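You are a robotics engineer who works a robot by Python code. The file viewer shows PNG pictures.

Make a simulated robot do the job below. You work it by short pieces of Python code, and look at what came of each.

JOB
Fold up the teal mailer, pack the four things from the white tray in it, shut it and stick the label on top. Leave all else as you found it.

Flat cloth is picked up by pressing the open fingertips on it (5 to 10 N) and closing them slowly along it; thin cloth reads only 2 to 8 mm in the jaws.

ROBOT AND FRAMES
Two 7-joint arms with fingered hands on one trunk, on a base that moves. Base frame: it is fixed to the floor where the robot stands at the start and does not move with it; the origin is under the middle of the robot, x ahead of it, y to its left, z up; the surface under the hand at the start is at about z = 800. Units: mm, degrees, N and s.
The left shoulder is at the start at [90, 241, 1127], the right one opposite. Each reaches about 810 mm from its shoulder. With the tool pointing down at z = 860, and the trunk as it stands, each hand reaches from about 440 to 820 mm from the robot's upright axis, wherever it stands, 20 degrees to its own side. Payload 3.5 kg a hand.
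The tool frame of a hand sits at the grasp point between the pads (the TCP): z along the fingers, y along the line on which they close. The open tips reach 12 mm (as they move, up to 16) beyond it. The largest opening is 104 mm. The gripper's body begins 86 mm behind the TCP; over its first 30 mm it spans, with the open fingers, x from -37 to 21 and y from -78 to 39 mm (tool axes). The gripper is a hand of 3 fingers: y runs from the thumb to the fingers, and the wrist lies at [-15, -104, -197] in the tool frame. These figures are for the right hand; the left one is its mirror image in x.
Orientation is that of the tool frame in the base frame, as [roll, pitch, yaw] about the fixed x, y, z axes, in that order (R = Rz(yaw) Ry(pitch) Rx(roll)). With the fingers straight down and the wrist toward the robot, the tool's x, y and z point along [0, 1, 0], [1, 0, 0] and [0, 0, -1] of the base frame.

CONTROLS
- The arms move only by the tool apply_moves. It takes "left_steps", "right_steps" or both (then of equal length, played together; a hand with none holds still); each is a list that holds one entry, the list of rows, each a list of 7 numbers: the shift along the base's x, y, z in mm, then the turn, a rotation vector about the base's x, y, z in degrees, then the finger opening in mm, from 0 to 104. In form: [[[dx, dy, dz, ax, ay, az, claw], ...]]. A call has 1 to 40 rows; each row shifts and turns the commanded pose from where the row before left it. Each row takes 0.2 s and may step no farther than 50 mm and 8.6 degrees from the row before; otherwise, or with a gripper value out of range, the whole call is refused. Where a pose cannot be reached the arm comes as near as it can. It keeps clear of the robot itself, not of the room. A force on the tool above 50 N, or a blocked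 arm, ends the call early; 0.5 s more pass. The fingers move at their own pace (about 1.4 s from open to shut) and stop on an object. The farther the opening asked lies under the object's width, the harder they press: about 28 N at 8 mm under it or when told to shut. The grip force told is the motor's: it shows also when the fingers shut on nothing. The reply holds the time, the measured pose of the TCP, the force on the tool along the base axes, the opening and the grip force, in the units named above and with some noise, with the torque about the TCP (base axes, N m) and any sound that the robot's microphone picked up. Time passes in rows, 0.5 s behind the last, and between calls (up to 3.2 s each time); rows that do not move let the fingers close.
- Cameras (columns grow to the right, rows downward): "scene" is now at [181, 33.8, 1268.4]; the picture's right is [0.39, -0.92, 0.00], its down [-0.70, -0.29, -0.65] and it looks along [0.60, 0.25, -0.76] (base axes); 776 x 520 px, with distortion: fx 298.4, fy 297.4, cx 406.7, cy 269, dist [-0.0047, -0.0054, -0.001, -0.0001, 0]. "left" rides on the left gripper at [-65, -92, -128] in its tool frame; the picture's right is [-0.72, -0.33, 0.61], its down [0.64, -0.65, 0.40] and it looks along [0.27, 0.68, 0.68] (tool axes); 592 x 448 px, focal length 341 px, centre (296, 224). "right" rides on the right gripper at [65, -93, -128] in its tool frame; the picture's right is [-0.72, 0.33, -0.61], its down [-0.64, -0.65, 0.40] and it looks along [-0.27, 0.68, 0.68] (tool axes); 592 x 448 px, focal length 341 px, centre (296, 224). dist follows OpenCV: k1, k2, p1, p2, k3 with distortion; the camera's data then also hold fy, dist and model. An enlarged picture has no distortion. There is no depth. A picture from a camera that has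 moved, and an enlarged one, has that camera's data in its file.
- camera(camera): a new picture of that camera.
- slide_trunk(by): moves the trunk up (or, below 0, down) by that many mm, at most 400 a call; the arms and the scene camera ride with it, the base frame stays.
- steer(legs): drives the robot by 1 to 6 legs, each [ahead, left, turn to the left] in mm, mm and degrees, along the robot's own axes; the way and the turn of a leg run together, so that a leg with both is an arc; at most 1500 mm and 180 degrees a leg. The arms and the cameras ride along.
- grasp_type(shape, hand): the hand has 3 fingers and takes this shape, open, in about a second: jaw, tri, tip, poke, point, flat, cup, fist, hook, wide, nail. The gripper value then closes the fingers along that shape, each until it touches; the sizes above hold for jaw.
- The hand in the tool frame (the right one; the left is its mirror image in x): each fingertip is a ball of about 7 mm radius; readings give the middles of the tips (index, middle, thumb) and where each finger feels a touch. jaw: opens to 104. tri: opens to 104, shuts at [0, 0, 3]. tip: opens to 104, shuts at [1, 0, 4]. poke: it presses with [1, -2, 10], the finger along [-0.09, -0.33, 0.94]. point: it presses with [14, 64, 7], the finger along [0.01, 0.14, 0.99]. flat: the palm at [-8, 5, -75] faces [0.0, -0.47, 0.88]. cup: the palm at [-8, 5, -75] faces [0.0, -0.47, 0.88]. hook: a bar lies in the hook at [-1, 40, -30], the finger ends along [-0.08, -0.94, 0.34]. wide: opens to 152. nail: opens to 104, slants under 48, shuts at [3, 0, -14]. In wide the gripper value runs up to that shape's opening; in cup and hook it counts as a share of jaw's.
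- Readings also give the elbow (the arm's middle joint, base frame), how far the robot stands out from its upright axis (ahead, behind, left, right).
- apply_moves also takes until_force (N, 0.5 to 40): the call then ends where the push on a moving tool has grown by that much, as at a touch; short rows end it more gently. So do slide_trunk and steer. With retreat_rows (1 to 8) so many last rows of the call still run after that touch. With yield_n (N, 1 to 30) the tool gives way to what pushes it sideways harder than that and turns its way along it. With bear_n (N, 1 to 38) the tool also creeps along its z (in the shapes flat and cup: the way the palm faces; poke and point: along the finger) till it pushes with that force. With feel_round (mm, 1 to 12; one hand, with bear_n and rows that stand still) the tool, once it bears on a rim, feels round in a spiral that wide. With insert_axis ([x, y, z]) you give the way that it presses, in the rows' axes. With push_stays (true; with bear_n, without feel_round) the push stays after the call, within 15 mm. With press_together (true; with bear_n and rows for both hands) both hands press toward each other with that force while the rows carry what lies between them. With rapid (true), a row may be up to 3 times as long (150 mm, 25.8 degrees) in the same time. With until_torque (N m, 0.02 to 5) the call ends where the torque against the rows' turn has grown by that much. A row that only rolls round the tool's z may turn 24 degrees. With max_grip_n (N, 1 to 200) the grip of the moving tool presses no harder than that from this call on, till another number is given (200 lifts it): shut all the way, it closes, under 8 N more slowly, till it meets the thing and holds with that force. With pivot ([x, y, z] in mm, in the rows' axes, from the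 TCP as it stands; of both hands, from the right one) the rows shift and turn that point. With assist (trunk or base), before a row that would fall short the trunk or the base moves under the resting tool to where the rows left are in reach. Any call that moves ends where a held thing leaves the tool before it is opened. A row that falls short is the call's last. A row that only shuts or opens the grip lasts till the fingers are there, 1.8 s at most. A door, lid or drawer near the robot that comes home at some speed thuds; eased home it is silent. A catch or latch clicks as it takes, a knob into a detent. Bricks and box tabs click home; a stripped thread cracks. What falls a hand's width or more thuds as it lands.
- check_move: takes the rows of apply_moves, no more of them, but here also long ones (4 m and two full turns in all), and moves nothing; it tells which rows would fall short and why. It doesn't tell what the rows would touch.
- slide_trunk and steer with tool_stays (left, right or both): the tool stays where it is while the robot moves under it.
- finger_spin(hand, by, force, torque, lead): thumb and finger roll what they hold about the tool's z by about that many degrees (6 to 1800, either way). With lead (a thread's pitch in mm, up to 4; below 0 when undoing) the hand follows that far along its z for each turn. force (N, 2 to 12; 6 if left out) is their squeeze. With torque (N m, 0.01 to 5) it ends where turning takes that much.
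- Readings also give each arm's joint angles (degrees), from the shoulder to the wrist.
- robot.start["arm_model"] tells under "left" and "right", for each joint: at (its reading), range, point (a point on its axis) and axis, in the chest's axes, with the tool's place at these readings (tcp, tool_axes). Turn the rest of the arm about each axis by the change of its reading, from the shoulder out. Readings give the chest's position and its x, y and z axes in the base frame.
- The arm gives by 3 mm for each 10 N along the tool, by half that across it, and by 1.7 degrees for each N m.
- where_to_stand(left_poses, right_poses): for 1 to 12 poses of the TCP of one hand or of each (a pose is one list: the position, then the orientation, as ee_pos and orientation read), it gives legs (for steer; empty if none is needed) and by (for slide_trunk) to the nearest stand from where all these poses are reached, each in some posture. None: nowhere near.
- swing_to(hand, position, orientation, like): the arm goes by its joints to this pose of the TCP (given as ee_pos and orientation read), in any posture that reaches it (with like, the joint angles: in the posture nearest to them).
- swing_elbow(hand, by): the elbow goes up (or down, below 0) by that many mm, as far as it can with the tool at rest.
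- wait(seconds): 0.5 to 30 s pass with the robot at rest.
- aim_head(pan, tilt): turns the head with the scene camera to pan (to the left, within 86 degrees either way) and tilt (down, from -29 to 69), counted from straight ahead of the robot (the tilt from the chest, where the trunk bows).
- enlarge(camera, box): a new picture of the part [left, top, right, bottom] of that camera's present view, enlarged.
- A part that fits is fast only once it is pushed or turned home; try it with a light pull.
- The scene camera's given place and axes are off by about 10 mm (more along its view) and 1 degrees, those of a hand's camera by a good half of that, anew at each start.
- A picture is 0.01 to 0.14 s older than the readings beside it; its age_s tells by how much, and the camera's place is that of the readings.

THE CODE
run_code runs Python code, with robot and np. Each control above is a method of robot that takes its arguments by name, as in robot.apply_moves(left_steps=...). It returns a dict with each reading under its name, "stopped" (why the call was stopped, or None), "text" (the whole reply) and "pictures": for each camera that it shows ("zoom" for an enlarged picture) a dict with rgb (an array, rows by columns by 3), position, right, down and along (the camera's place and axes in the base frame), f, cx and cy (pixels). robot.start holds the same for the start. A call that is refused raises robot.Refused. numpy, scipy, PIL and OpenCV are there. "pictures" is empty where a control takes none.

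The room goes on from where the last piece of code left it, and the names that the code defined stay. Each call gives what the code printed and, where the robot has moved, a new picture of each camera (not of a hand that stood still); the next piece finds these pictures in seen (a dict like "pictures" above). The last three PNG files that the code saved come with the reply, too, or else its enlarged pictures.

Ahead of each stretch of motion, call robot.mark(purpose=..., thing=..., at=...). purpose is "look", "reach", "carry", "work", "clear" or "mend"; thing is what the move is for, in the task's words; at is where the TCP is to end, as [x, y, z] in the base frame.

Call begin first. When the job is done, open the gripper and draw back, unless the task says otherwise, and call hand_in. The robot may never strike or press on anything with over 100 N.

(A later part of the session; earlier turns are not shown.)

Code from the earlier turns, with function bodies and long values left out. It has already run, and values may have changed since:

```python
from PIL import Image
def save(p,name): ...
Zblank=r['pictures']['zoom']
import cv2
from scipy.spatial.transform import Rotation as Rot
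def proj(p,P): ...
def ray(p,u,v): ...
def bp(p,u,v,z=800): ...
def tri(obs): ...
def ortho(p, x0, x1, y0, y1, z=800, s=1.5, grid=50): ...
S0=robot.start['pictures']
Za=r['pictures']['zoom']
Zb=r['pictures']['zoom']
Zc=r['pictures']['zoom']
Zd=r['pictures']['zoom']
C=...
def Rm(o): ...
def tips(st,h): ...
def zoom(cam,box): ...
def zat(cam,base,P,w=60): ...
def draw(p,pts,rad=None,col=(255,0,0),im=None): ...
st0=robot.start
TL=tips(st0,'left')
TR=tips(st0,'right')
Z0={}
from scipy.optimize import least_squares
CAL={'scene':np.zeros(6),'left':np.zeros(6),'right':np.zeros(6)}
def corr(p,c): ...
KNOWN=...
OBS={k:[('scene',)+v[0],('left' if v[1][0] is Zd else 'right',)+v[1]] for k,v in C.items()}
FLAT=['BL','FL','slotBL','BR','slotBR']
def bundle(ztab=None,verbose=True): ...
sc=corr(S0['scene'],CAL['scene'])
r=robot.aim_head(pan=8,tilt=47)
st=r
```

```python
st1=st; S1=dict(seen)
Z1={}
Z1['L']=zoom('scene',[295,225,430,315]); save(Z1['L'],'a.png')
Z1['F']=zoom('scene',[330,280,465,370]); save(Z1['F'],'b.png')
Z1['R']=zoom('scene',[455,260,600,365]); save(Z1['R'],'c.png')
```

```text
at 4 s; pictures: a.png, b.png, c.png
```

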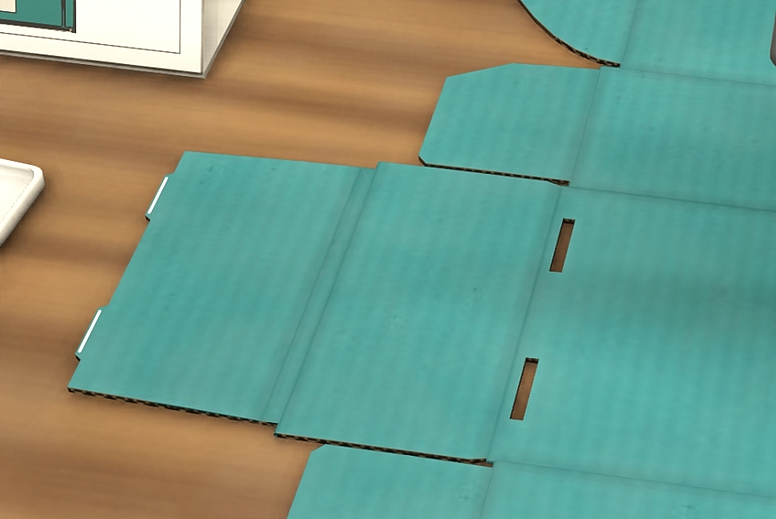

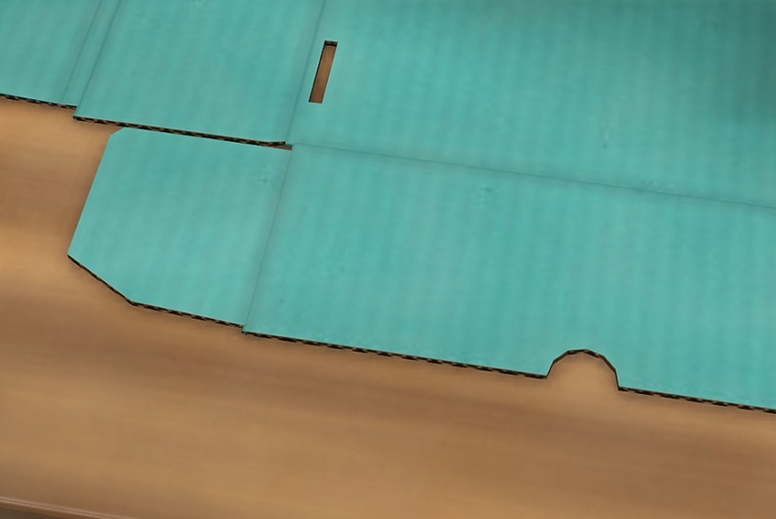

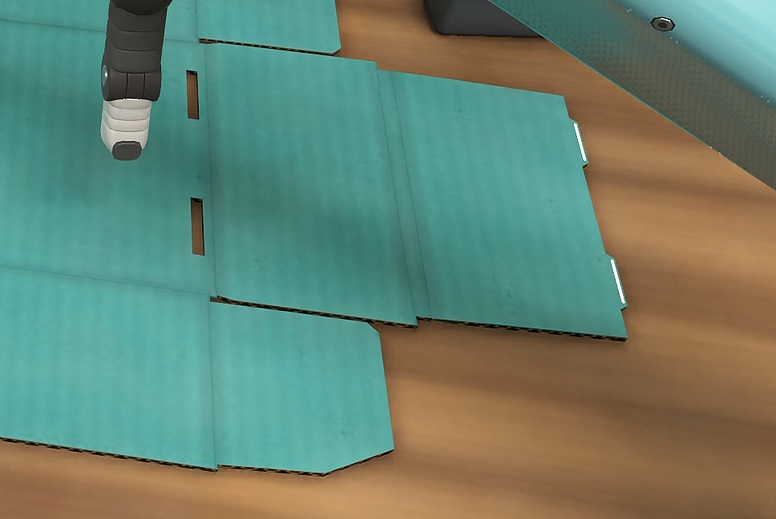

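```python
Z1['B']=zoom('scene',[360,180,495,270]); save(Z1['B'],'a.png')
Z1['T']=zoom('scene',[110,215,315,335]); save(Z1['T'],'b.png')
Z1['C']=zoom('scene',[145,80,345,240]); save(Z1['C'],'c.png')
```

```text
at 4 s; pictures: a.png, b.png, c.png
```

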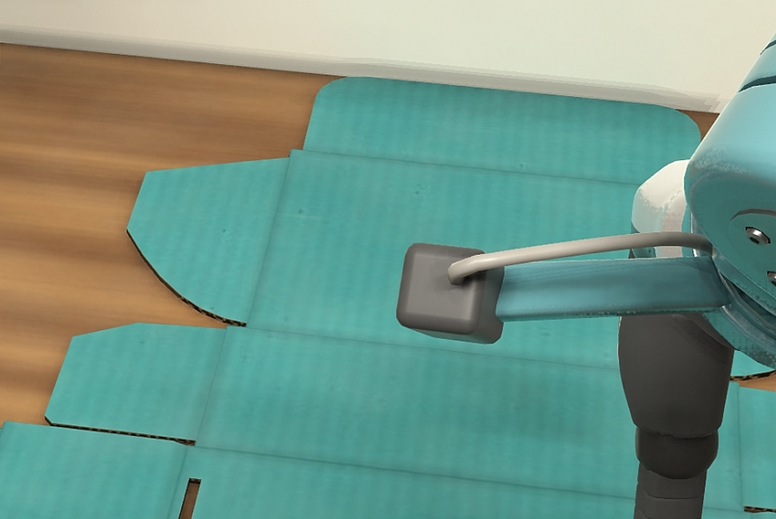

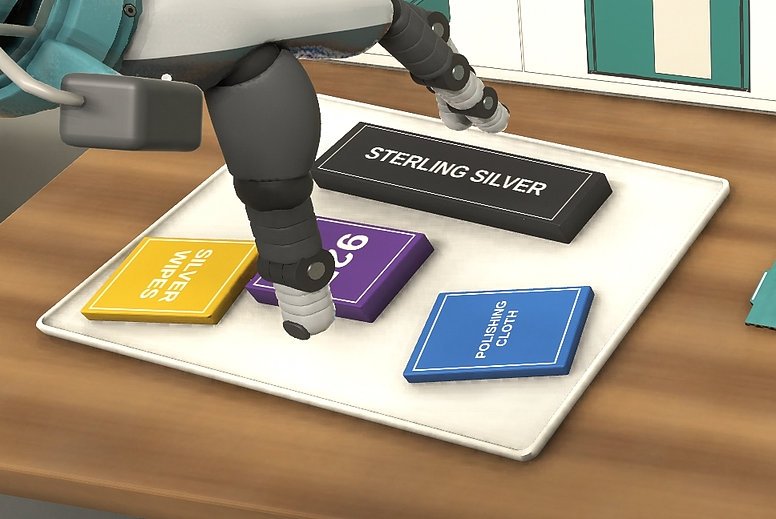

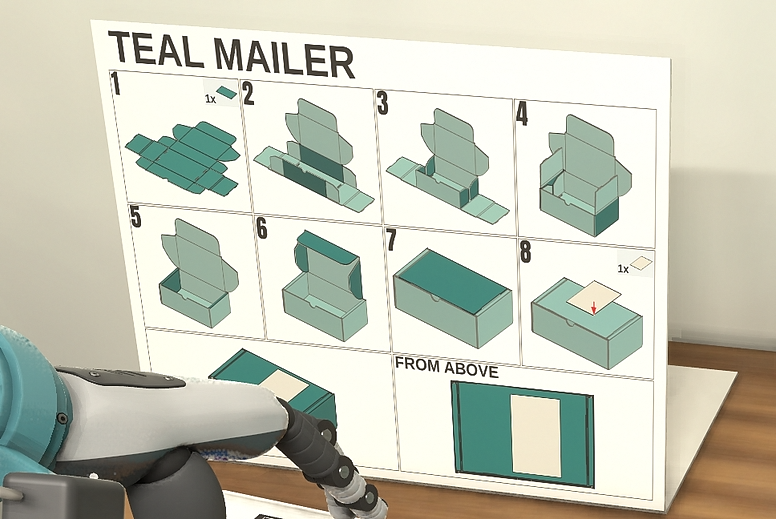

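```python
Z1['l']=zoom('left',[360,0,592,230]); save(Z1['l'],'a.png')
Z1['r']=zoom('right',[0,0,260,170]); save(Z1['r'],'b.png')
Z1['r2']=zoom('right',[370,280,560,440]); save(Z1['r2'],'c.png')
```

```text
at 4 s; pictures: a.png, b.png, c.png
```

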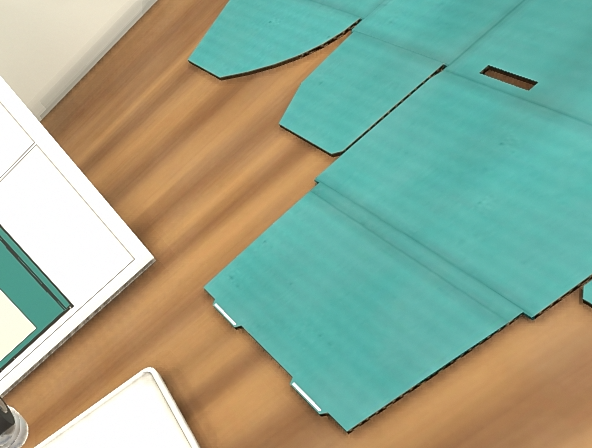

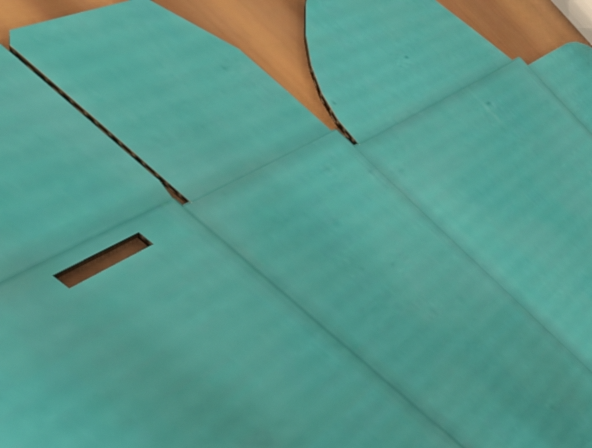

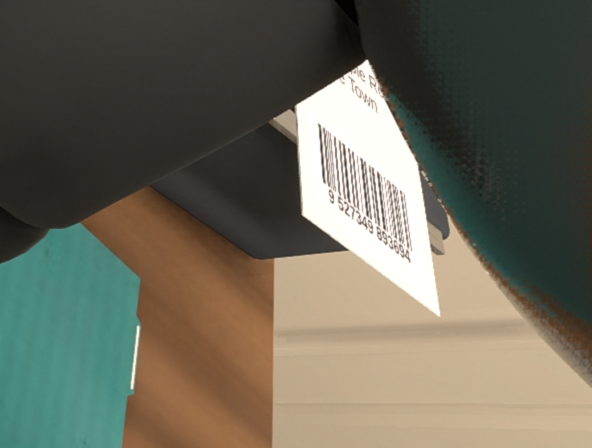

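```python
s_=lambda p,u,v:('scene',p,u,v); l_=lambda p,u,v:('left',p,u,v); r_=lambda p,u,v:('right',p,u,v)
L,F,R_,B,l,rr,r2=[Z1[k] for k in ['L','F','R','B','l','r','r2']]
OBS['BL']=[s_(Za,570,192),l_(Zd,147,89),s_(L,568,181),l_(l,444,65),r_(rr,188,202),s_(B,195,440)]
OBS['FL']=[s_(Za,327,393),l_(Zd,209,264),s_(L,493,462),s_(F,292,145)]
OBS['slotBL2']=[s_(Za,543,222),s_(L,564,219),l_(l,487,65),r_(rr,138,233)]
OBS['slotBL']+=[s_(L,562,272),l_(l,531,90),r_(rr,69,288)]
OBS['earFL1']+=[s_(F,68,254)];OBS['earFL2']+=[s_(F,131,301)];OBS['fwL']+=[s_(F,243,330)]
OBS['earBL']+=[s_(L,447,76),l_(l,280,124),s_(B,73,337)]
OBS['sideL']+=[s_(L,275,432),l_(l,533,317)]
OBS['inLnear']=[s_(Za,40,220),s_(L,68,388),l_(l,348,430)]
OBS['inLfar']=[s_(Za,265,68),s_(L,185,152),l_(l,205,289)]
OBS['sideLfar']=[s_(Za,418,126),s_(L,379,163),l_(l,316,181)]
OBS['wingL1']=[s_(Zc,109,79),s_(B,146,171),l_(l,189,61)]
OBS['wingL2']=[s_(Zc,61,118),s_(B,127,231),l_(l,222,77)]
OBS['lidcL']=[s_(Zc,244,94),s_(B,291,149),r_(rr,519,58)]
OBS['lidhL']=[s_(Zc,100,213),s_(B,246,323),r_(rr,357,143),l_(l,360,18)]
OBS['BR']+=[s_(R_,199,38)];OBS['FR']=[s_(Zb,156,306),s_(R_,211,296)]
OBS['sideR']+=[s_(R_,377,62)];OBS['inRfar']+=[s_(R_,564,96),r_(r2,140,278)];OBS['inRnear']+=[s_(R_,627,338)]
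OBS['sideRnear']=[s_(Zb,331,401),s_(R_,417,325)]
OBS['earFR1']=[s_(Zb,220,484),s_(R_,394,450)];OBS['earFR2']=[s_(Zb,139,476),s_(R_,324,473)];OBS['fwR']=[s_(Zb,48,432),s_(R_,217,468)]
OBS['notchL']=[s_(Zblank,221,375),l_(Zd,474,299),s_(F,546,375)];OBS['notchR']=[s_(Zblank,245,390),l_(Zd,539,271),s_(F,619,386)]
FLAT+=['FR','slotBL2']
TL1=tips(st1,'left');TR1=tips(st1,'right')
KNOWN+=[('scene',R_,TR1[2],(126,135),1.5),('scene',Z1['T'],TL1[2],(312,313),1.5),('scene',Z1['T'],TL1[0],(490,115),1),('scene',Z1['T'],TL1[1],(458,112),1)]
PT=bundle(verbose=False); print({k:np.round(v,2).tolist() for k,v in CAL.items()})
c0=(PT['BL']+PT['BR']+PT['FL']+PT['FR'])/4
vv=(PT['inLnear']+PT['inLfar']-PT['inRnear']-PT['inRfar']); hd=np.degrees(np.arctan2(-vv[0],vv[1])); print(c0,hd)
RB=Rot.from_euler('z',hd,degrees=True).as_matrix(); OB=np.array([c0[0],c0[1],0])
def toB(P): return (np.asarray(P,float)-OB)@RB
def toW(p): return np.asarray(p,float)@RB.T+OB
for k in PT: print(k,toB(PT[k]),tri([(corr(p,CAL[c]),u,v) for c,p,u,v in OBS[k]])[1])
for c,p,P,uv,s in KNOWN:
    q=corr(p,CAL[c]); z=(P-q['position'])@q['along']; print(c,(proj(q,P)-np.array(uv))*z/q['f'])
```

```text
{'scene': [1.7, 12.21, -11.74, 0.24, 0.17, -0.85], 'left': [-7.23, -6.96, -0.73, 0.2, -0.74, -0.2], 'right': [-2.14, 2.65, 3.11, -0.52, 0.13, -0.53]}
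[604.9 220.7 802.2] -11.816462744870078
BL [ 68.7 106.1 801.9] [0.6, 0.8, 0.2, 0.2, 0.5, 0.4]
FL [-69.1 105.6 802.2] [0.4, 0.7, 0.2, 0.1]
slotBL [ 22.  100.8 800.4] [1.2, 0.5, 1.2, 0.8, 0.4]
earFL1 [-121.9  167.4  801. ] [0.0, 0.3, 0.4]
earFL2 [-135.   142.8  799.9] [0.2, 0.2, 0.1]
earBL [121.  167.5 801.8] [0.5, 1.0, 0.2, 0.2, 0.5]
sideL [-68.5 182.1 801.5] [0.5, 0.5, 0.1, 0.2]
fwL [-140.  105.  802.] [0.9, 0.5, 0.4]
BR [  68.4 -105.4  802.4] [0.6, 0.6, 0.5]
earBR [ 119.9 -167.3  803.4] [0.3, 0.3]
sideR [  66.9 -182.2  803. ] [0.5, 0.3, 0.2]
inRfar [  59.9 -259.2  803.8] [0.1, 0.1, 0.1, 0.1]
inRnear [ -60.8 -259.3  803. ] [0.3, 0.2, 0.2]
wing1 [ 231.  -162.   808.4] [0.4, 0.4]
wing2 [ 182.  -163.8  814.1] [0.1, 0.1]
lidc [264.4 -98.4 804.9] [0.1, 0.1]
lidh [139.5 -98.2 804.5] [0.1, 0.1]
slotBR [ 49.2 -99.3 802.2] [0.5, 0.5]
slotBL2 [ 46.8 102.7 803.2] [0.8, 1.1, 0.8, 0.2]
inLnear [-61.2 259.3 800.9] [0.3, 0.6, 0.9]
inLfar [ 60.3 259.8 800.6] [0.0, 0.3, 0.3]
sideLfar [ 67.2 182.5 800.8] [0.2, 0.3, 0.2]
wingL1 [239.1 161.8 801.9] [0.1, 0.3, 0.2]
wingL2 [195.5 160.8 801.7] [0.2, 0.7, 0.6]
lidcL [269.6  98.3 801.2] [0.2, 0.3, 0.4]
lidhL [142.3  98.2 801.7] [0.1, 0.3, 0.2, 0.3]
FR [ -68.  -106.4  802.2] [0.2, 0.2]
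sideRnear [ -68.2 -182.4  802.7] [0.0, 0.0]
earFR1 [-122.3 -167.7  803. ] [0.3, 0.3]
earFR2 [-135.5 -142.7  802.6] [0.0, 0.0]
fwR [-139.3 -106.1  802.4] [0.2, 0.2]
notchL [-139.5   10.8  800.9] [0.6, 0.9, 0.2]
notchR [-140.4  -12.   802.3] [0.4, 0.8, 0.6]
scene [-0.2  0.4]
scene [ 0.3 -1.1]
scene [ 1.6 -0.7]
scene [ 1.2 -1.3]
left [-0.6  0.6]
left [0.5 0.1]
left [ 0.4 -0.3]
right [ 0.1 -0.6]
right [-0.2  0.2]
right [ 0.7 -1.9]
scene [ 0.9 -1. ]
scene [-1.3  2.7]
scene [-0.8  2.7]
scene [-0.   2.7]
at 4 s; pictures: none, as the robot has not moved
```

```python
def cc(p,cam): return corr(p,CAL[cam])
def inB(p,cam):
    q=cc(p,cam); q['position']=toB(q['position'])
    for k in ['right','down','along']: q[k]=q[k]@RB
    return q
Image.fromarray(ortho(inB(Zblank,'scene'),-170,350,-290,290,z=802,s=2.0,grid=20)).save('a.png')
a=zoom('scene',[222,218,252,248]); b=zoom('scene',[178,272,208,302]); 
Image.fromarray(np.hstack([draw(cc(a,'scene'),TL1,7),draw(cc(b,'scene'),TL1,7)])).save('b.png')
a=zoom('right',[195,370,285,447]); b=zoom('scene',[460,272,490,297])
Image.fromarray(np.hstack([draw(cc(a,'right'),TR1,7),draw(cc(b,'scene'),TR1,7)[:448]])).save('c.png')
```

```text
at 4 s; pictures: a.png, b.png, c.png
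```

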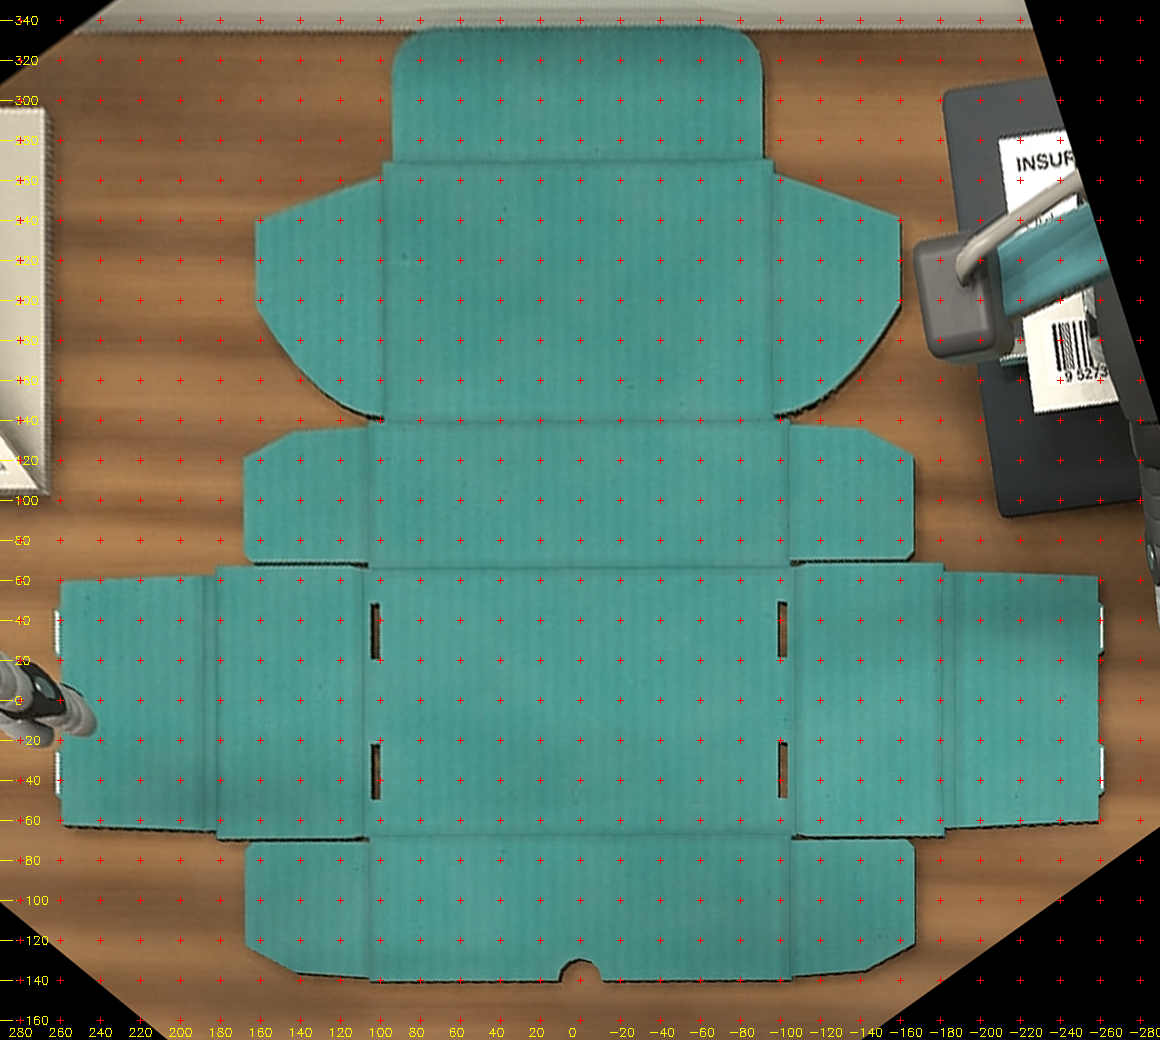

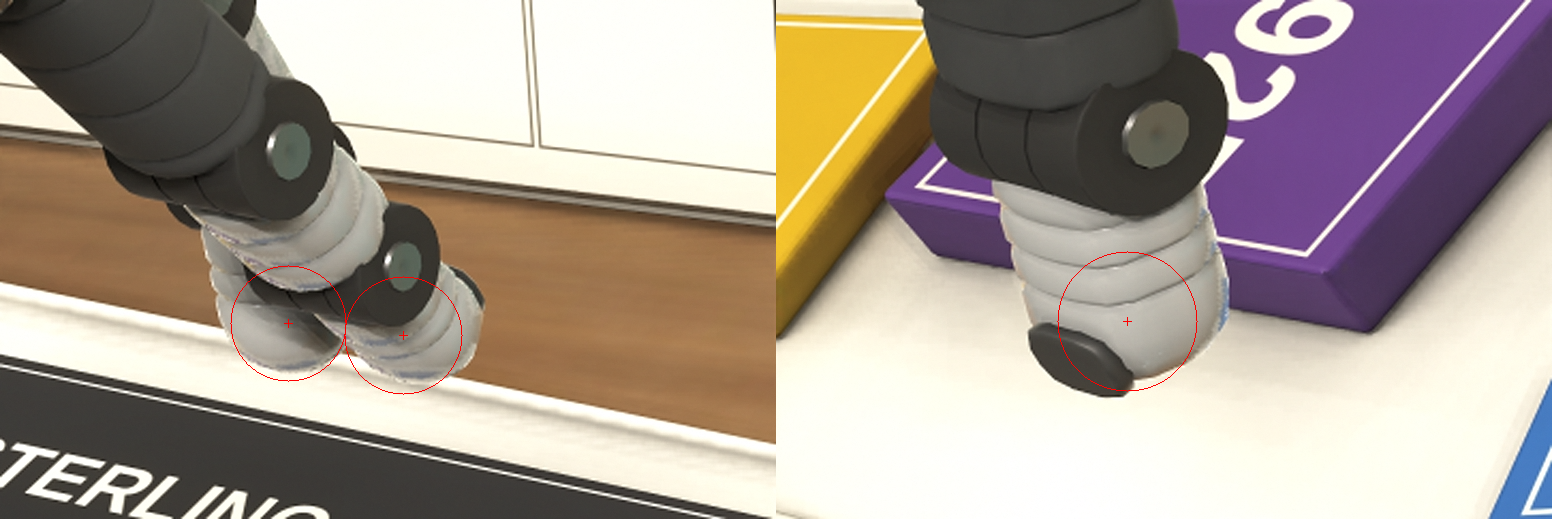

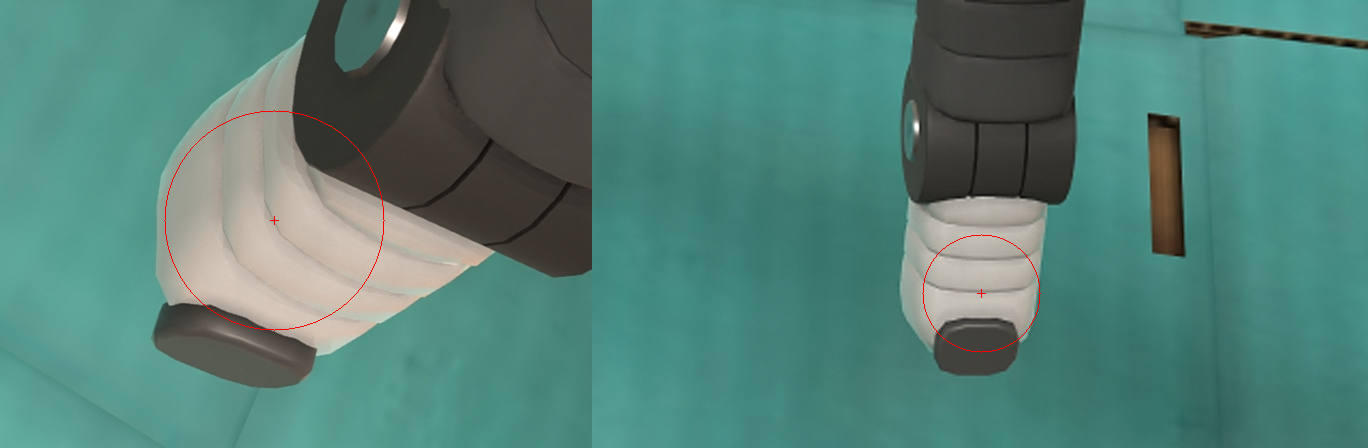

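```python
from scipy.spatial.transform import Slerp
AM=robot.start['arm_model']
def fk(h,q,st):
    m=AM[h]; T=np.eye(4); pts=[]
    for i in range(7):
        a=np.array(m['axis'][i]);a/=np.linalg.norm(a);p=np.array(m['point'][i]); R=Rot.from_rotvec(a*np.radians(q[i]-m['at'][i])).as_matrix()
        pts.append(T[:3,:3]@p+T[:3,3]); M=np.eye(4);M[:3,:3]=R;M[:3,3]=p-R@p; T=T@M
    Cx=np.array(st['chest axes']).T; cp=np.array(st['chest position'])
    P=T[:3,:3]@np.array(m['tcp'])+T[:3,3]; R=T[:3,:3]@np.array(m['tool_axes']).T
    return cp+Cx@P, Cx@R, np.array(pts)@Cx.T+cp
def ik(h,p,R,st,q0=None):
    q0=np.array(st[h+'_joint angles'] if q0 is None else q0,float); rg=np.array(AM[h]['range']); pw=toW(p); Rw=RB@R
    def f(q):
        P,Rr,_=fk(h,q,st); return np.r_[P-pw,200*Rot.from_matrix(Rr@Rw.T).as_rotvec(),0.01*(q-q0)]
    s=least_squares(f,np.clip(q0,rg[:,0]+1,rg[:,1]-1),bounds=(rg[:,0],rg[:,1])); return s.x,np.linalg.norm(s.fun[:6])
R0=np.array([[0,1,0],[1,0,0],[0,0,-1.]]).T
def rx(a): return Rot.from_euler('x',a,degrees=True).as_matrix()
def ry(a): return Rot.from_euler('y',a,degrees=True).as_matrix()
def rz(a): return Rot.from_euler('z',a,degrees=True).as_matrix()
def ori(yaw=0,tilt=0,roll=0):
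    # tilt>0: fingers point toward tool +y side; roll>0: fingers point to the hand's left
    return rz(yaw)@ry(-tilt)@rx(roll)@R0
def pose(h,s=None):
    s=st if s is None else s
    return toB(s[h+'_ee_pos']), RB.T@Rm(s[h+'_orientation'])
def tipsB(h,s=None): return toB(tips(st if s is None else s,h))
def rows_from(p0,R0_,seq):
    out=[]
    for p,R,g in seq:
        out.append([float(x) for x in np.r_[RB@(np.array(p)-p0),RB@np.degrees(Rot.from_matrix(R@R0_.T).as_rotvec()),g]]); p0,R0_=np.array(p,float),R
    return out
def chk(h,seq):
    p,R=pose(h); return robot.check_move(**{h+'_steps':[rows_from(p,R,seq)]})['text']
print(ori(0,20,0).round(2),ori(0,0,20).round(2))
print(pose('left'),pose('right'),toB([43.8,338,0]))
for h in ['left','right']: print(toB(fk(h,st[h+'_joint angles'],st)[2]))
print(chk('left',[([10,200,900],ori(-30),40),([10,45,812],ori(-60),40)]))
print(chk('right',[([-147,-55,850],ori(0,19),40),([-147,-55,810],ori(0,19),40),([-50,-55,870],ori(0,19),40)]))
print(chk('right',[([-211,-69,850],ori(0,0),40),([-211,-69,807],ori(0,0),40)]))
print(chk('right',[([0,-267,850],ori(90,19),40),([0,-267,810],ori(90,19),40),([0,-100,950],ori(90,19),40),([0,-50,840],ori(90,0),40)]))
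print(chk('right',[([100,-175,850],ori(90,19),40),([100,-175,810],ori(90,19),40),([210,-170,810],ori(60,19),40)]))
```

```text
[[ 0.   0.9  0.3]
 [ 1.   0.   0. ]
 [ 0.   0.3 -0.9]] [[ 0.   1.   0. ]
 [ 0.9  0.   0.3]
 [ 0.3  0.  -0.9]]
(array([-128.7,  348.2,  941.7]), array([[-0.,  1.,  0.],
       [ 1.,  0.,  0.],
       [ 0.,  0., -1.]])) (array([ -9.9, -58.6, 893.4]), array([[-0.,  1., -0.],
       [ 1.,  0.,  0.],
       [ 0., -0., -1.]])) [-573.2   -0.1    0. ]
[[-486.6  170.9 1125.8]
 [-487.3  237.8 1125.8]
 [-473.8  310.9 1074.1]
 [-415.5  483.2  963.2]
 [-342.7  456.7 1015.7]
 [-233.7  361.7 1137.9]
 [-200.5  362.  1094. ]]
[[-482.8 -176.1 1125.8]
 [-482.  -243.1 1125.8]
 [-406.9 -273.1 1085.3]
 [-217.9 -319.   998.3]
 [-166.8 -243.6 1019.6]
 [-114.4  -75.  1088. ]
 [ -81.3  -74.7 1044.1]]
every row is in reach
left fingertips at the last pose, as now bent (base frame): [[636.0, 205.0, 809.0], [652.0, 209.0, 808.0], [605.0, 318.0, 810.0]]
every row is in reach
right fingertips at the last pose, as now bent (base frame): [[600.0, 171.0, 885.0], [598.0, 154.0, 884.0], [491.0, 188.0, 848.0]]
every row is in reach
right fingertips at the last pose, as now bent (base frame): [[442.0, 190.0, 803.0], [440.0, 173.0, 802.0], [326.0, 208.0, 804.0]]
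every row is in reach
right fingertips at the last pose, as now bent (base frame): [[600.0, 229.0, 836.0], [617.0, 227.0, 835.0], [583.0, 114.0, 837.0]]
right hand would fall short: row 1, 2, 3 (row 1: the arm is stretched; short by 17.0 mm and 9.0 degrees; the last pose is in reach with the trunk moved by -150.0 mm; with assist the robot looks for a place from which the rows are in reach)
right fingertips at the last pose, as now bent (base frame): [[808.0, 57.0, 825.0], [822.0, 46.0, 824.0], [739.0, -30.0, 788.0]]
at 4 s; pictures: scene
```

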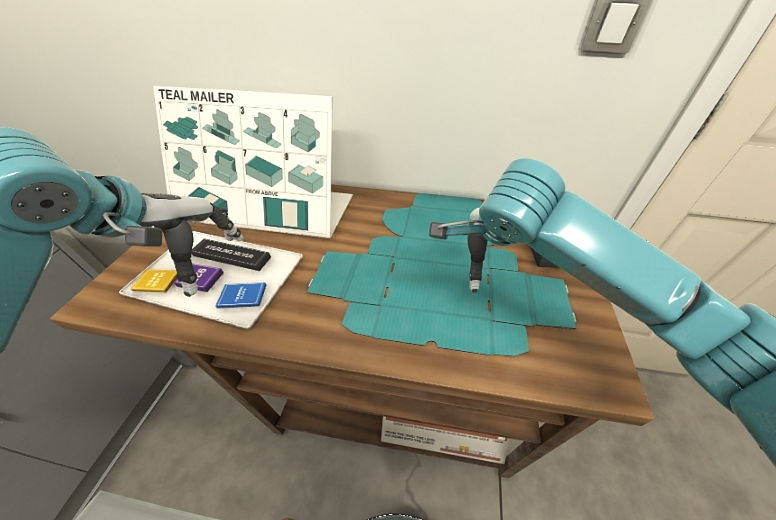

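```python
from scipy.interpolate import PchipInterpolator
from scipy.spatial.transform import RotationSpline
def plan(h,wps,step=35,dang=7,n=None,start=None,ease=True):
    p0,Rr=pose(h) if start is None else start
    g0=GR[h]
    P=[p0]+[np.array(w[0],float) for w in wps]; Rs=[Rr]+[w[1] for w in wps]; G=[g0]+[w[2] for w in wps]
    d=[max(np.linalg.norm(P[i+1]-P[i])/step,np.degrees(Rot.from_matrix(Rs[i+1]@Rs[i].T).magnitude())/dang,abs(G[i+1]-G[i])/16,0.05) for i in range(len(wps))]
    s=np.r_[0,np.cumsum(d)]; fp=PchipInterpolator(s,np.array(P)); sl=Slerp(s,Rot.from_matrix(Rs))
    N=max(1,int(np.ceil(s[-1]*(1.2 if ease else 1)))) if n is None else n
    while True:
        t=np.arange(1,N+1)/N
        if ease: t=t-0.45*np.sin(2*np.pi*t)/(2*np.pi)*0.6
        ss=np.clip(t*s[-1],0,s[-1]); seq=[(fp(x),sl(x).as_matrix(),float(np.interp(x,s,G))) for x in ss]
        rows=rows_from(p0,Rr,seq); a=np.array(rows)
        if np.linalg.norm(a[:,:3],axis=1).max()<49 and np.linalg.norm(a[:,3:6],axis=1).max()<8.5: return rows
        N+=1
GR={'left':104,'right':104}
def show(r=None,hs=('left','right')):
    r=st if r is None else r
    if r.get('stopped'): print('STOPPED:',r['stopped'])
    for h in hs:
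        p,R=pose(h,r); print(h,'tcp',p,'z',R[:,2].round(2).tolist(),'y',R[:,1].round(2).tolist(),'F',np.array(r[h+'_ft_force'])@RB,'w',r[h+'_grip_width'],'g',r[h+'_grip_force'],'tips',tipsB(h,r).round(1).tolist())
    known=('time_s','ee_pos','orientation','ft_force','ft_torque','grip_width','grip_force','shape','fingertips','joint angles','elbow','trunk travel','robot x','stands out','chest','head pan')
    for ln in r['text'].split('\n'):
        if not any(k in ln.split(':')[0] for k in known): print('  >',ln)
def do(rl=None,rr=None,quiet=False,**kw):
    global st
    a={}
    if rl is not None: a['left_steps']=[rl]
    if rr is not None: a['right_steps']=[rr]
    st=robot.apply_moves(**a,**kw)
    if rl is not None: GR['left']=rl[-1][6]
    if rr is not None: GR['right']=rr[-1][6]
    if not quiet: show(st,[h for h,x in (('left',rl),('right',rr)) if x is not None])
    return st
def go(left=None,right=None,step=35,dang=7,ease=True,quiet=False,check=True,**kw):
    rl=plan('left',left,step,dang,ease=ease) if left else None; rr=plan('right',right,step,dang,ease=ease) if right else None
    while rl and rr and len(rl)!=len(rr):
        n=max(len(rl),len(rr)); rl=plan('left',left,step,dang,n,ease=ease); rr=plan('right',right,step,dang,n,ease=ease)
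    if check:
        a={}
        if rl: a['left_steps']=[rl]
        if rr: a['right_steps']=[rr]
        t=robot.check_move(**a)['text']
        if 'every row is in reach' not in t: raise RuntimeError(t)
    return do(rl,rr,quiet,**kw)
def rel(h,d,n=1,g=None):
    return [[float(x) for x in np.r_[RB@np.array(d,float)/n,0,0,0,GR[h] if g is None else g]] for _ in range(n)]
robot.mark(purpose='reach',thing='teal mailer',at=toW([10,45,820]).tolist())
go(left=[([-40,170,900],ori(-35),60),([10,45,822],ori(-60),40)],right=[([-110,-57,875],ori(0,0),65),([-185,-55,822],ori(0,-3),40)])
print(st['left_fingertips'],st['right_fingertips'])
```

```text
left tcp [  9.3  43.1 823.1] z [-0.0, -0.0, -1.0] y [0.5, -0.87, 0.0] F [-0.2 -1.   0.9] w 39.4 g 0.0 tips [[17.2, 18.4, 819.5], [32.1, 25.1, 819.2], [-4.7, 67.1, 820.4]]
right tcp [-185.6  -55.8  820.5] z [-0.05, -0.01, -1.0] y [1.0, 0.0, -0.05] F [ 0.1 -0.5  0.2] w 37.7 g 0.1 tips [[-159.0, -49.6, 815.3], [-159.3, -66.4, 815.2], [-213.9, -56.0, 819.1]]
  > left joints allow a turn about the tool's z of: [50.0, -150.0]
  > right joints allow a turn about the tool's z of: [60.0, -260.0]
[[-5.5, 25.3, 3.7], [10.8, 27.0, 3.9], [-0.1, -27.8, 2.7]] [[6.2, 26.8, 3.9], [-10.6, 26.5, 4.1], [-0.1, -28.2, 2.8]]
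at 7 s; pictures: scene, right, left
```

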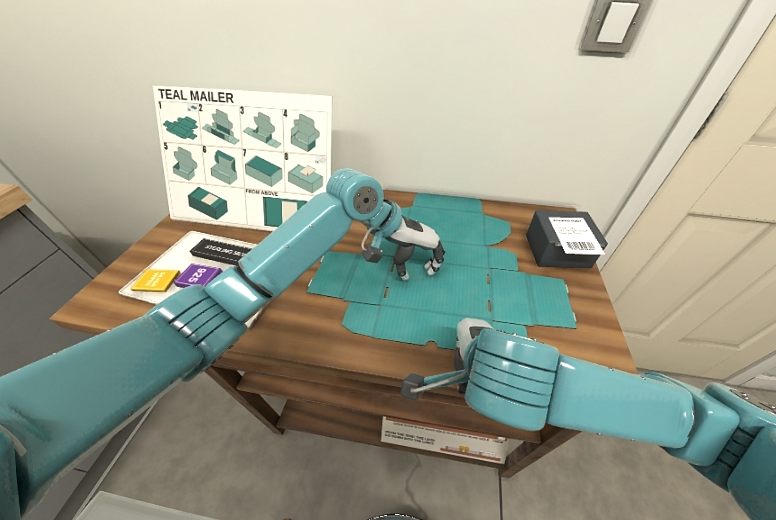

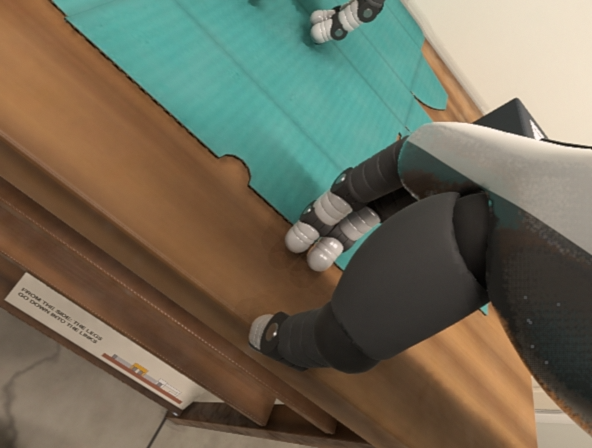

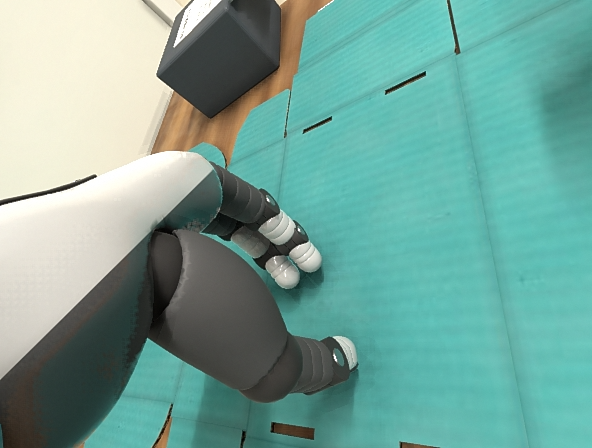

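```python
st2=st; S2=dict(seen); Z2={}
Z2['h']=zoom('scene',[385,230,460,290]); save(Z2['h'],'a.png')
Z2['lab']=zoom('scene',[510,195,625,280]); save(Z2['lab'],'b.png')
Z2['llab']=zoom('left',[140,0,300,130]); save(Z2['llab'],'c.png')
Z2['card']=zoom('scene',[245,180,345,240])
```

```text
at 7 s; pictures: a.png, b.png, c.png
```

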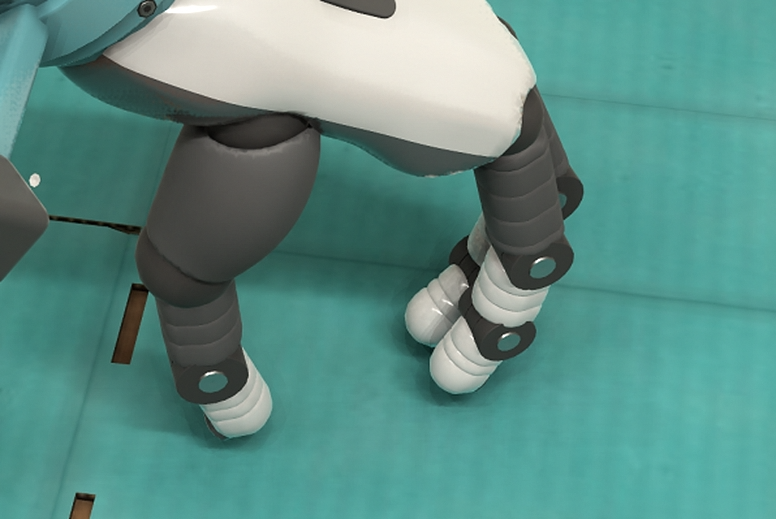

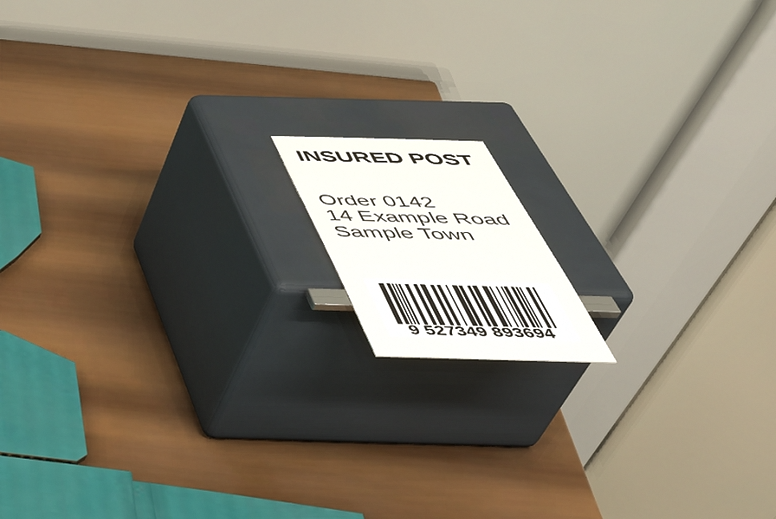

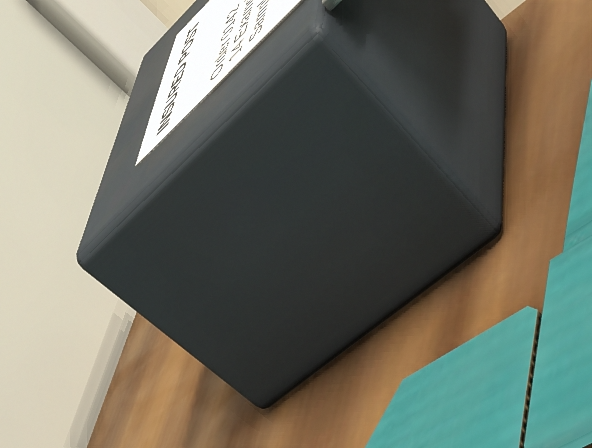

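```python
def onplane(p,cam,u,v,h,s,xt):
    o,d=ray(cc(p,cam),u,v); R=Rm(s[h+'_orientation']); o=(o-np.array(s[h+'_ee_pos']))@R; d=d@R
    return o+d*(xt-o[0])/d[0]
for n,(u,v,x) in {'DIP':(509,342,-13),'PIP':(543,267,-14),'tip':(458,366,-5.5),'thIP':(213,382,-10),'thtip':(240,408,0),'thnail':(213,430,-5),'thMP':(190,275,0),'knuckle':(510,120,-8)}.items(): print(n,onplane(Z2['h'],'scene',u,v,'left',st2,x))
print('open104')
for n,(u,v,x) in {'DIP':(546,123,-13),'PIP':(512,66,-14),'tip':(539,152,-5.5),'thIP':(262,344,-10),'thtip':(240,412,0),'thnail':(218,432,0)}.items(): print(n,onplane(Z0['sL'],'scene',u,v,'left',st0,x))
a=zoom('left',[235,180,345,300]); b=zoom('left',[300,320,380,400]); c=zoom('right',[270,180,380,280])
Image.fromarray(np.hstack([draw(cc(a,'left'),tips(st,'left'),7),draw(cc(b,'left'),tips(st,'left'),7),draw(cc(c,'right'),tips(st,'right'),7)])).save('a.png')
```

```text
DIP [-13.   33.3  -9.7]
PIP [-14.   39.2 -33.4]
tip [-5.5 24.6  2.9]
thIP [-10.  -39.2 -20.4]
thtip [  0.  -28.8   2.9]
thnail [ -5.  -37.4   2. ]
thMP [  0.  -40.9 -45.6]
knuckle [ -8.   29.9 -75.9]
open104
DIP [-13.   54.5 -10.3]
PIP [-14.   46.3 -33.6]
tip [-5.5 57.1  3.4]
thIP [-10.  -53.4 -19. ]
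thtip [  0.  -59.3   1.8]
thnail [  0.  -67.    1.5]
at 7 s; pictures: a.png
```

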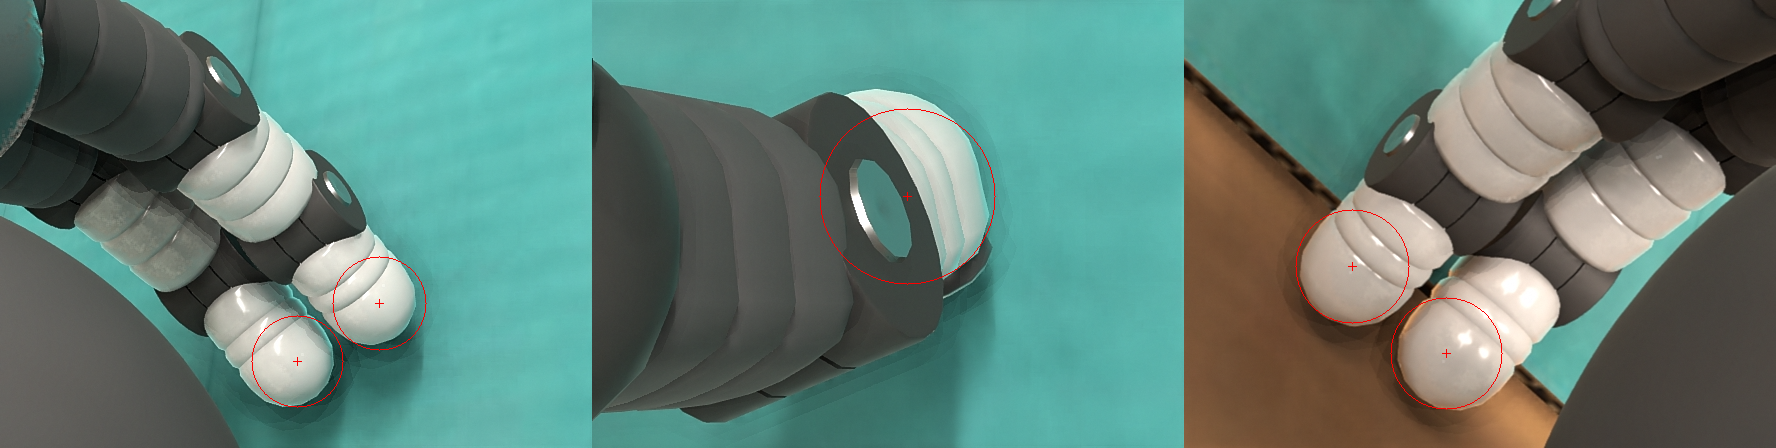

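```python
go(left=[([10,45,816],ori(-60,2),90)],right=[([-198,-55,815],ori(0,0),74)],quiet=True)
robot.mark(purpose='work',thing='teal mailer (hold the base down)',at=toW([10,45,812]).tolist())
do(rl=rel('left',[0,0,0],5),bear_n=15,push_stays=True)
robot.mark(purpose='reach',thing='front wall of the mailer',at=toW([-198,-55,810]).tolist())
do(rr=rel('right',[0,0,-12],8),until_force=2)
```

```text
left tcp [ 12.   45.6 812.4] z [0.02, -0.02, -1.0] y [0.5, -0.87, 0.03] F [-1.7  1.8 15.2] w 90.6 g 0.1 tips [[33.1, -2.0, 809.1], [47.2, 5.5, 809.9], [-15.4, 92.6, 808.8]]
  > left_mean force: [-0.58, 0.73, 12.25]
  > left_still pressing with: 15
  > left_touch: [-, [8.6, 53.1, 11.7], [-3.1, -62.5, 9.6]]
  > right_mean force: [0.03, -0.03, -0.02]
  > left joints allow a turn about the tool's z of: [60.0, -150.0]
STOPPED: stopped in row 6 (right hand): the force on the tool changed by as much as was asked; the commanded pose now lies on the row's line, as far along as the tool got
right tcp [-198.6  -53.4  810.8] z [0.0, -0.0, -1.0] y [1.0, 0.0, 0.0] F [-0.4 -0.3  2.6] w 72.7 g 0.0 tips [[-154.3, -47.6, 807.2], [-154.7, -64.5, 806.5], [-243.6, -53.7, 807.9]]
  > left_still pressing with: 15
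  > left_touch: [-, [7.5, 54.9, 11.7], [-2.6, -61.4, 8.8]]
  > right_touch: [-, [-9.0, 43.8, 11.4], -]
  > right joints allow a turn about the tool's z of: [0.0, -270.0]
  > stopped in row 6 (right hand): the force on the tool changed by as much as was asked; the commanded pose now lies on the row's line, as far along as the tool got
at 11 s; pictures: scene, right, left
```

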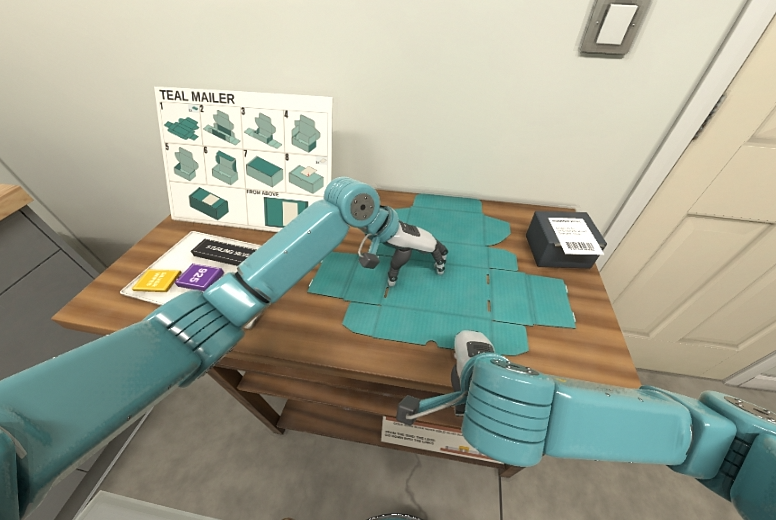

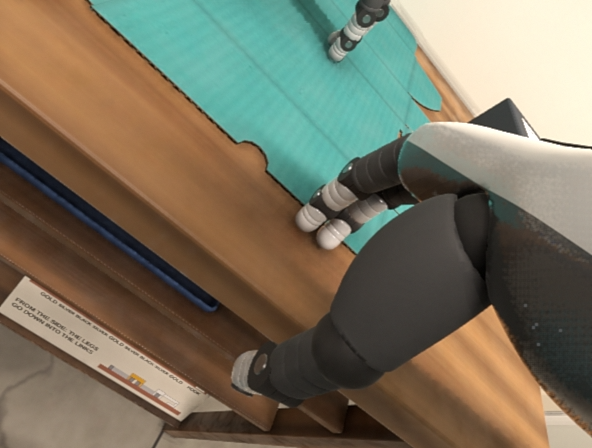

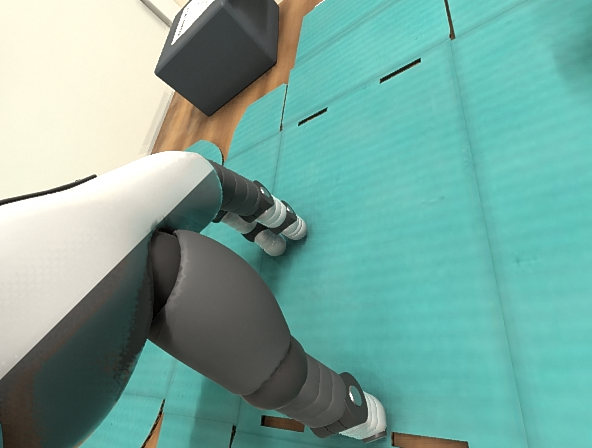

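```python
def sh2():
    print('tipsT',st['right_fingertips'],st['left_fingertips'])
robot.mark(purpose='work',thing='front wall of the mailer',at=toW([-188,-54,811]).tolist())
do(rr=rel('right',[3,0,0.4],1)+rel('right',[10,0,0],8),until_force=5); sh2()
a=zoom('right',[260,150,400,280]); save(a,'a.png')
```

```text
right tcp [-187.2  -54.8  813.5] z [0.0, -0.0, -1.0] y [1.0, 0.0, -0.0] F [-3.3 -0.6  2.2] w 73.0 g 0.0 tips [[-145.2, -48.8, 810.2], [-144.7, -66.0, 809.2], [-232.2, -55.1, 810.7]]
  > left_still pressing with: 15
  > left_touch: [-, [8.8, 53.6, 11.9], [-3.2, -60.5, 8.7]]
  > right_touch: [[10.3, 47.5, 9.9], [-10.7, 47.0, 9.7], -]
  > right joints allow a turn about the tool's z of: [10.0, -270.0]
tipsT [[6.0, 42.0, 3.3], [-11.2, 42.5, 4.3], [-0.3, -45.0, 2.8]] [[-5.3, 51.7, 4.8], [10.8, 53.3, 4.0], [-0.3, -53.5, 3.2]]
at 13 s; pictures: scene, right, a.png
```

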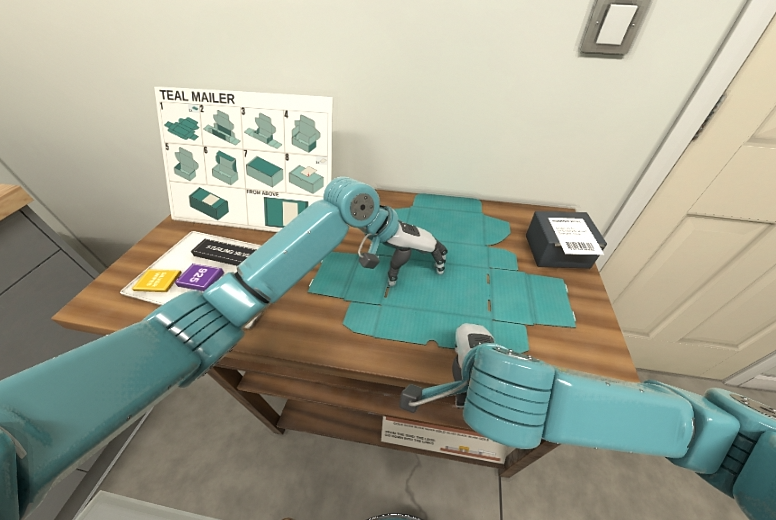

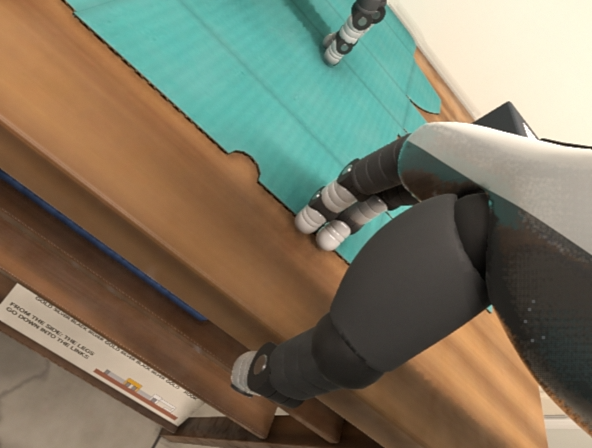

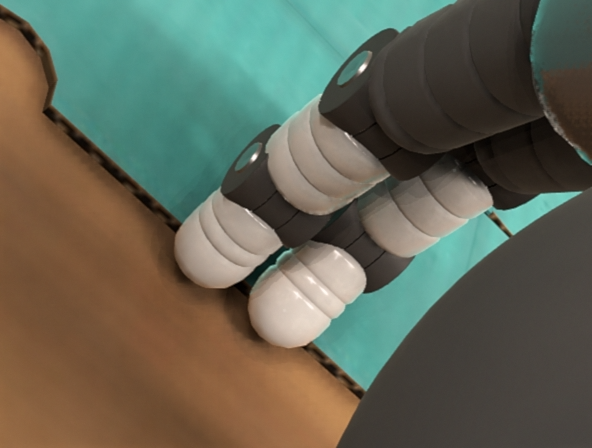

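```python
q=inB(a,'right'); print(q['position'])
for u,v in [(52,106),(175,222),(310,343),(362,393)]:
    print(bp(q,u,v,802.3))
for u,v in [(50,114),(172,230),(305,349),(358,399)]:
    print('bottom',bp(q,u,v,799.6))
im=draw(q,tipsB('right'),7); im=draw(q,[[-140,v,802.3] for v in range(-90,0,5)],None,(255,255,0),im)
Image.fromarray(im).resize((1184,896)).save('a.png')
r=robot.camera(camera='left'); save(r['pictures']['left'],'b.png'); print(r.keys())
print(st['text'])
```

```text
[-281.2    9.   938.1]
[-140.4  -13.7  802.3]
[-141.   -42.5  802.3]
[-140.5  -76.3  802.3]
[-141.   -90.4  802.3]
bottom [-139.3  -14.6  799.6]
bottom [-140.2  -43.7  799.6]
bottom [-139.8  -77.4  799.6]
bottom [-140.1  -91.9  799.6]
dict_keys(['stopped', 'text', 'taken', 'pictures'])
time_s: 13.4
left_ee_pos: [624.2, 265.7, 813.4]
left_orientation: [178.5, -0.4, 18.0]
left_ft_force: [-2.2, 4.0, 15.3]
left_still pressing with: 15
left_ft_torque: [0.39, 0.17, 0.0]
left_grip_width: 91.2
left_grip_force: 0.1
left_shape: jaw
left_fingertips: [[-5.3, 51.7, 4.8], [10.8, 53.3, 4.0], [-0.3, -53.5, 3.2]]
left_touch: [-, [8.8, 53.6, 11.9], [-3.2, -60.5, 8.7]]
left_joint angles: [57.9, 14.5, -40.8, 80.2, 54.2, -73.0, -22.9]
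left_elbow: [413.5, 563.7, 937.4]
right_ee_pos: [410.4, 205.4, 813.5]
right_orientation: [-180.0, 0.1, 78.2]
right_ft_force: [-3.3, 0.1, 2.2]
right_ft_torque: [-0.05, -0.06, -0.04]
right_grip_width: 73.0
right_grip_force: 0.0
right_shape: jaw
right_fingertips: [[6.0, 42.0, 3.3], [-11.2, 42.5, 4.3], [-0.3, -45.0, 2.8]]
right_touch: [[10.3, 47.5, 9.9], [-10.7, 47.0, 9.7], -]
right_joint angles: [56.1, 23.9, -77.6, 133.0, 13.8, -111.0, 83.8]
right_elbow: [265.9, -51.8, 929.3]
right joints allow a turn about the tool's z of: [10.0, -270.0]
trunk travel left (down, up): [-226.0, 529.0]
robot x, y, heading: [41.2, 337.1, -11.2]
stands out: [639.0, 240.0, 373.0, 403.0]
chest position: [108.8, 321.7, 1131.8]
chest axes: [[0.9625, -0.1904, -0.193], [0.194, 0.981, -0.0002], [0.1894, -0.0372, 0.9812]]
head pan, tilt: [8.0, 47.1]
at 13 s; pictures: a.png, b.png
```

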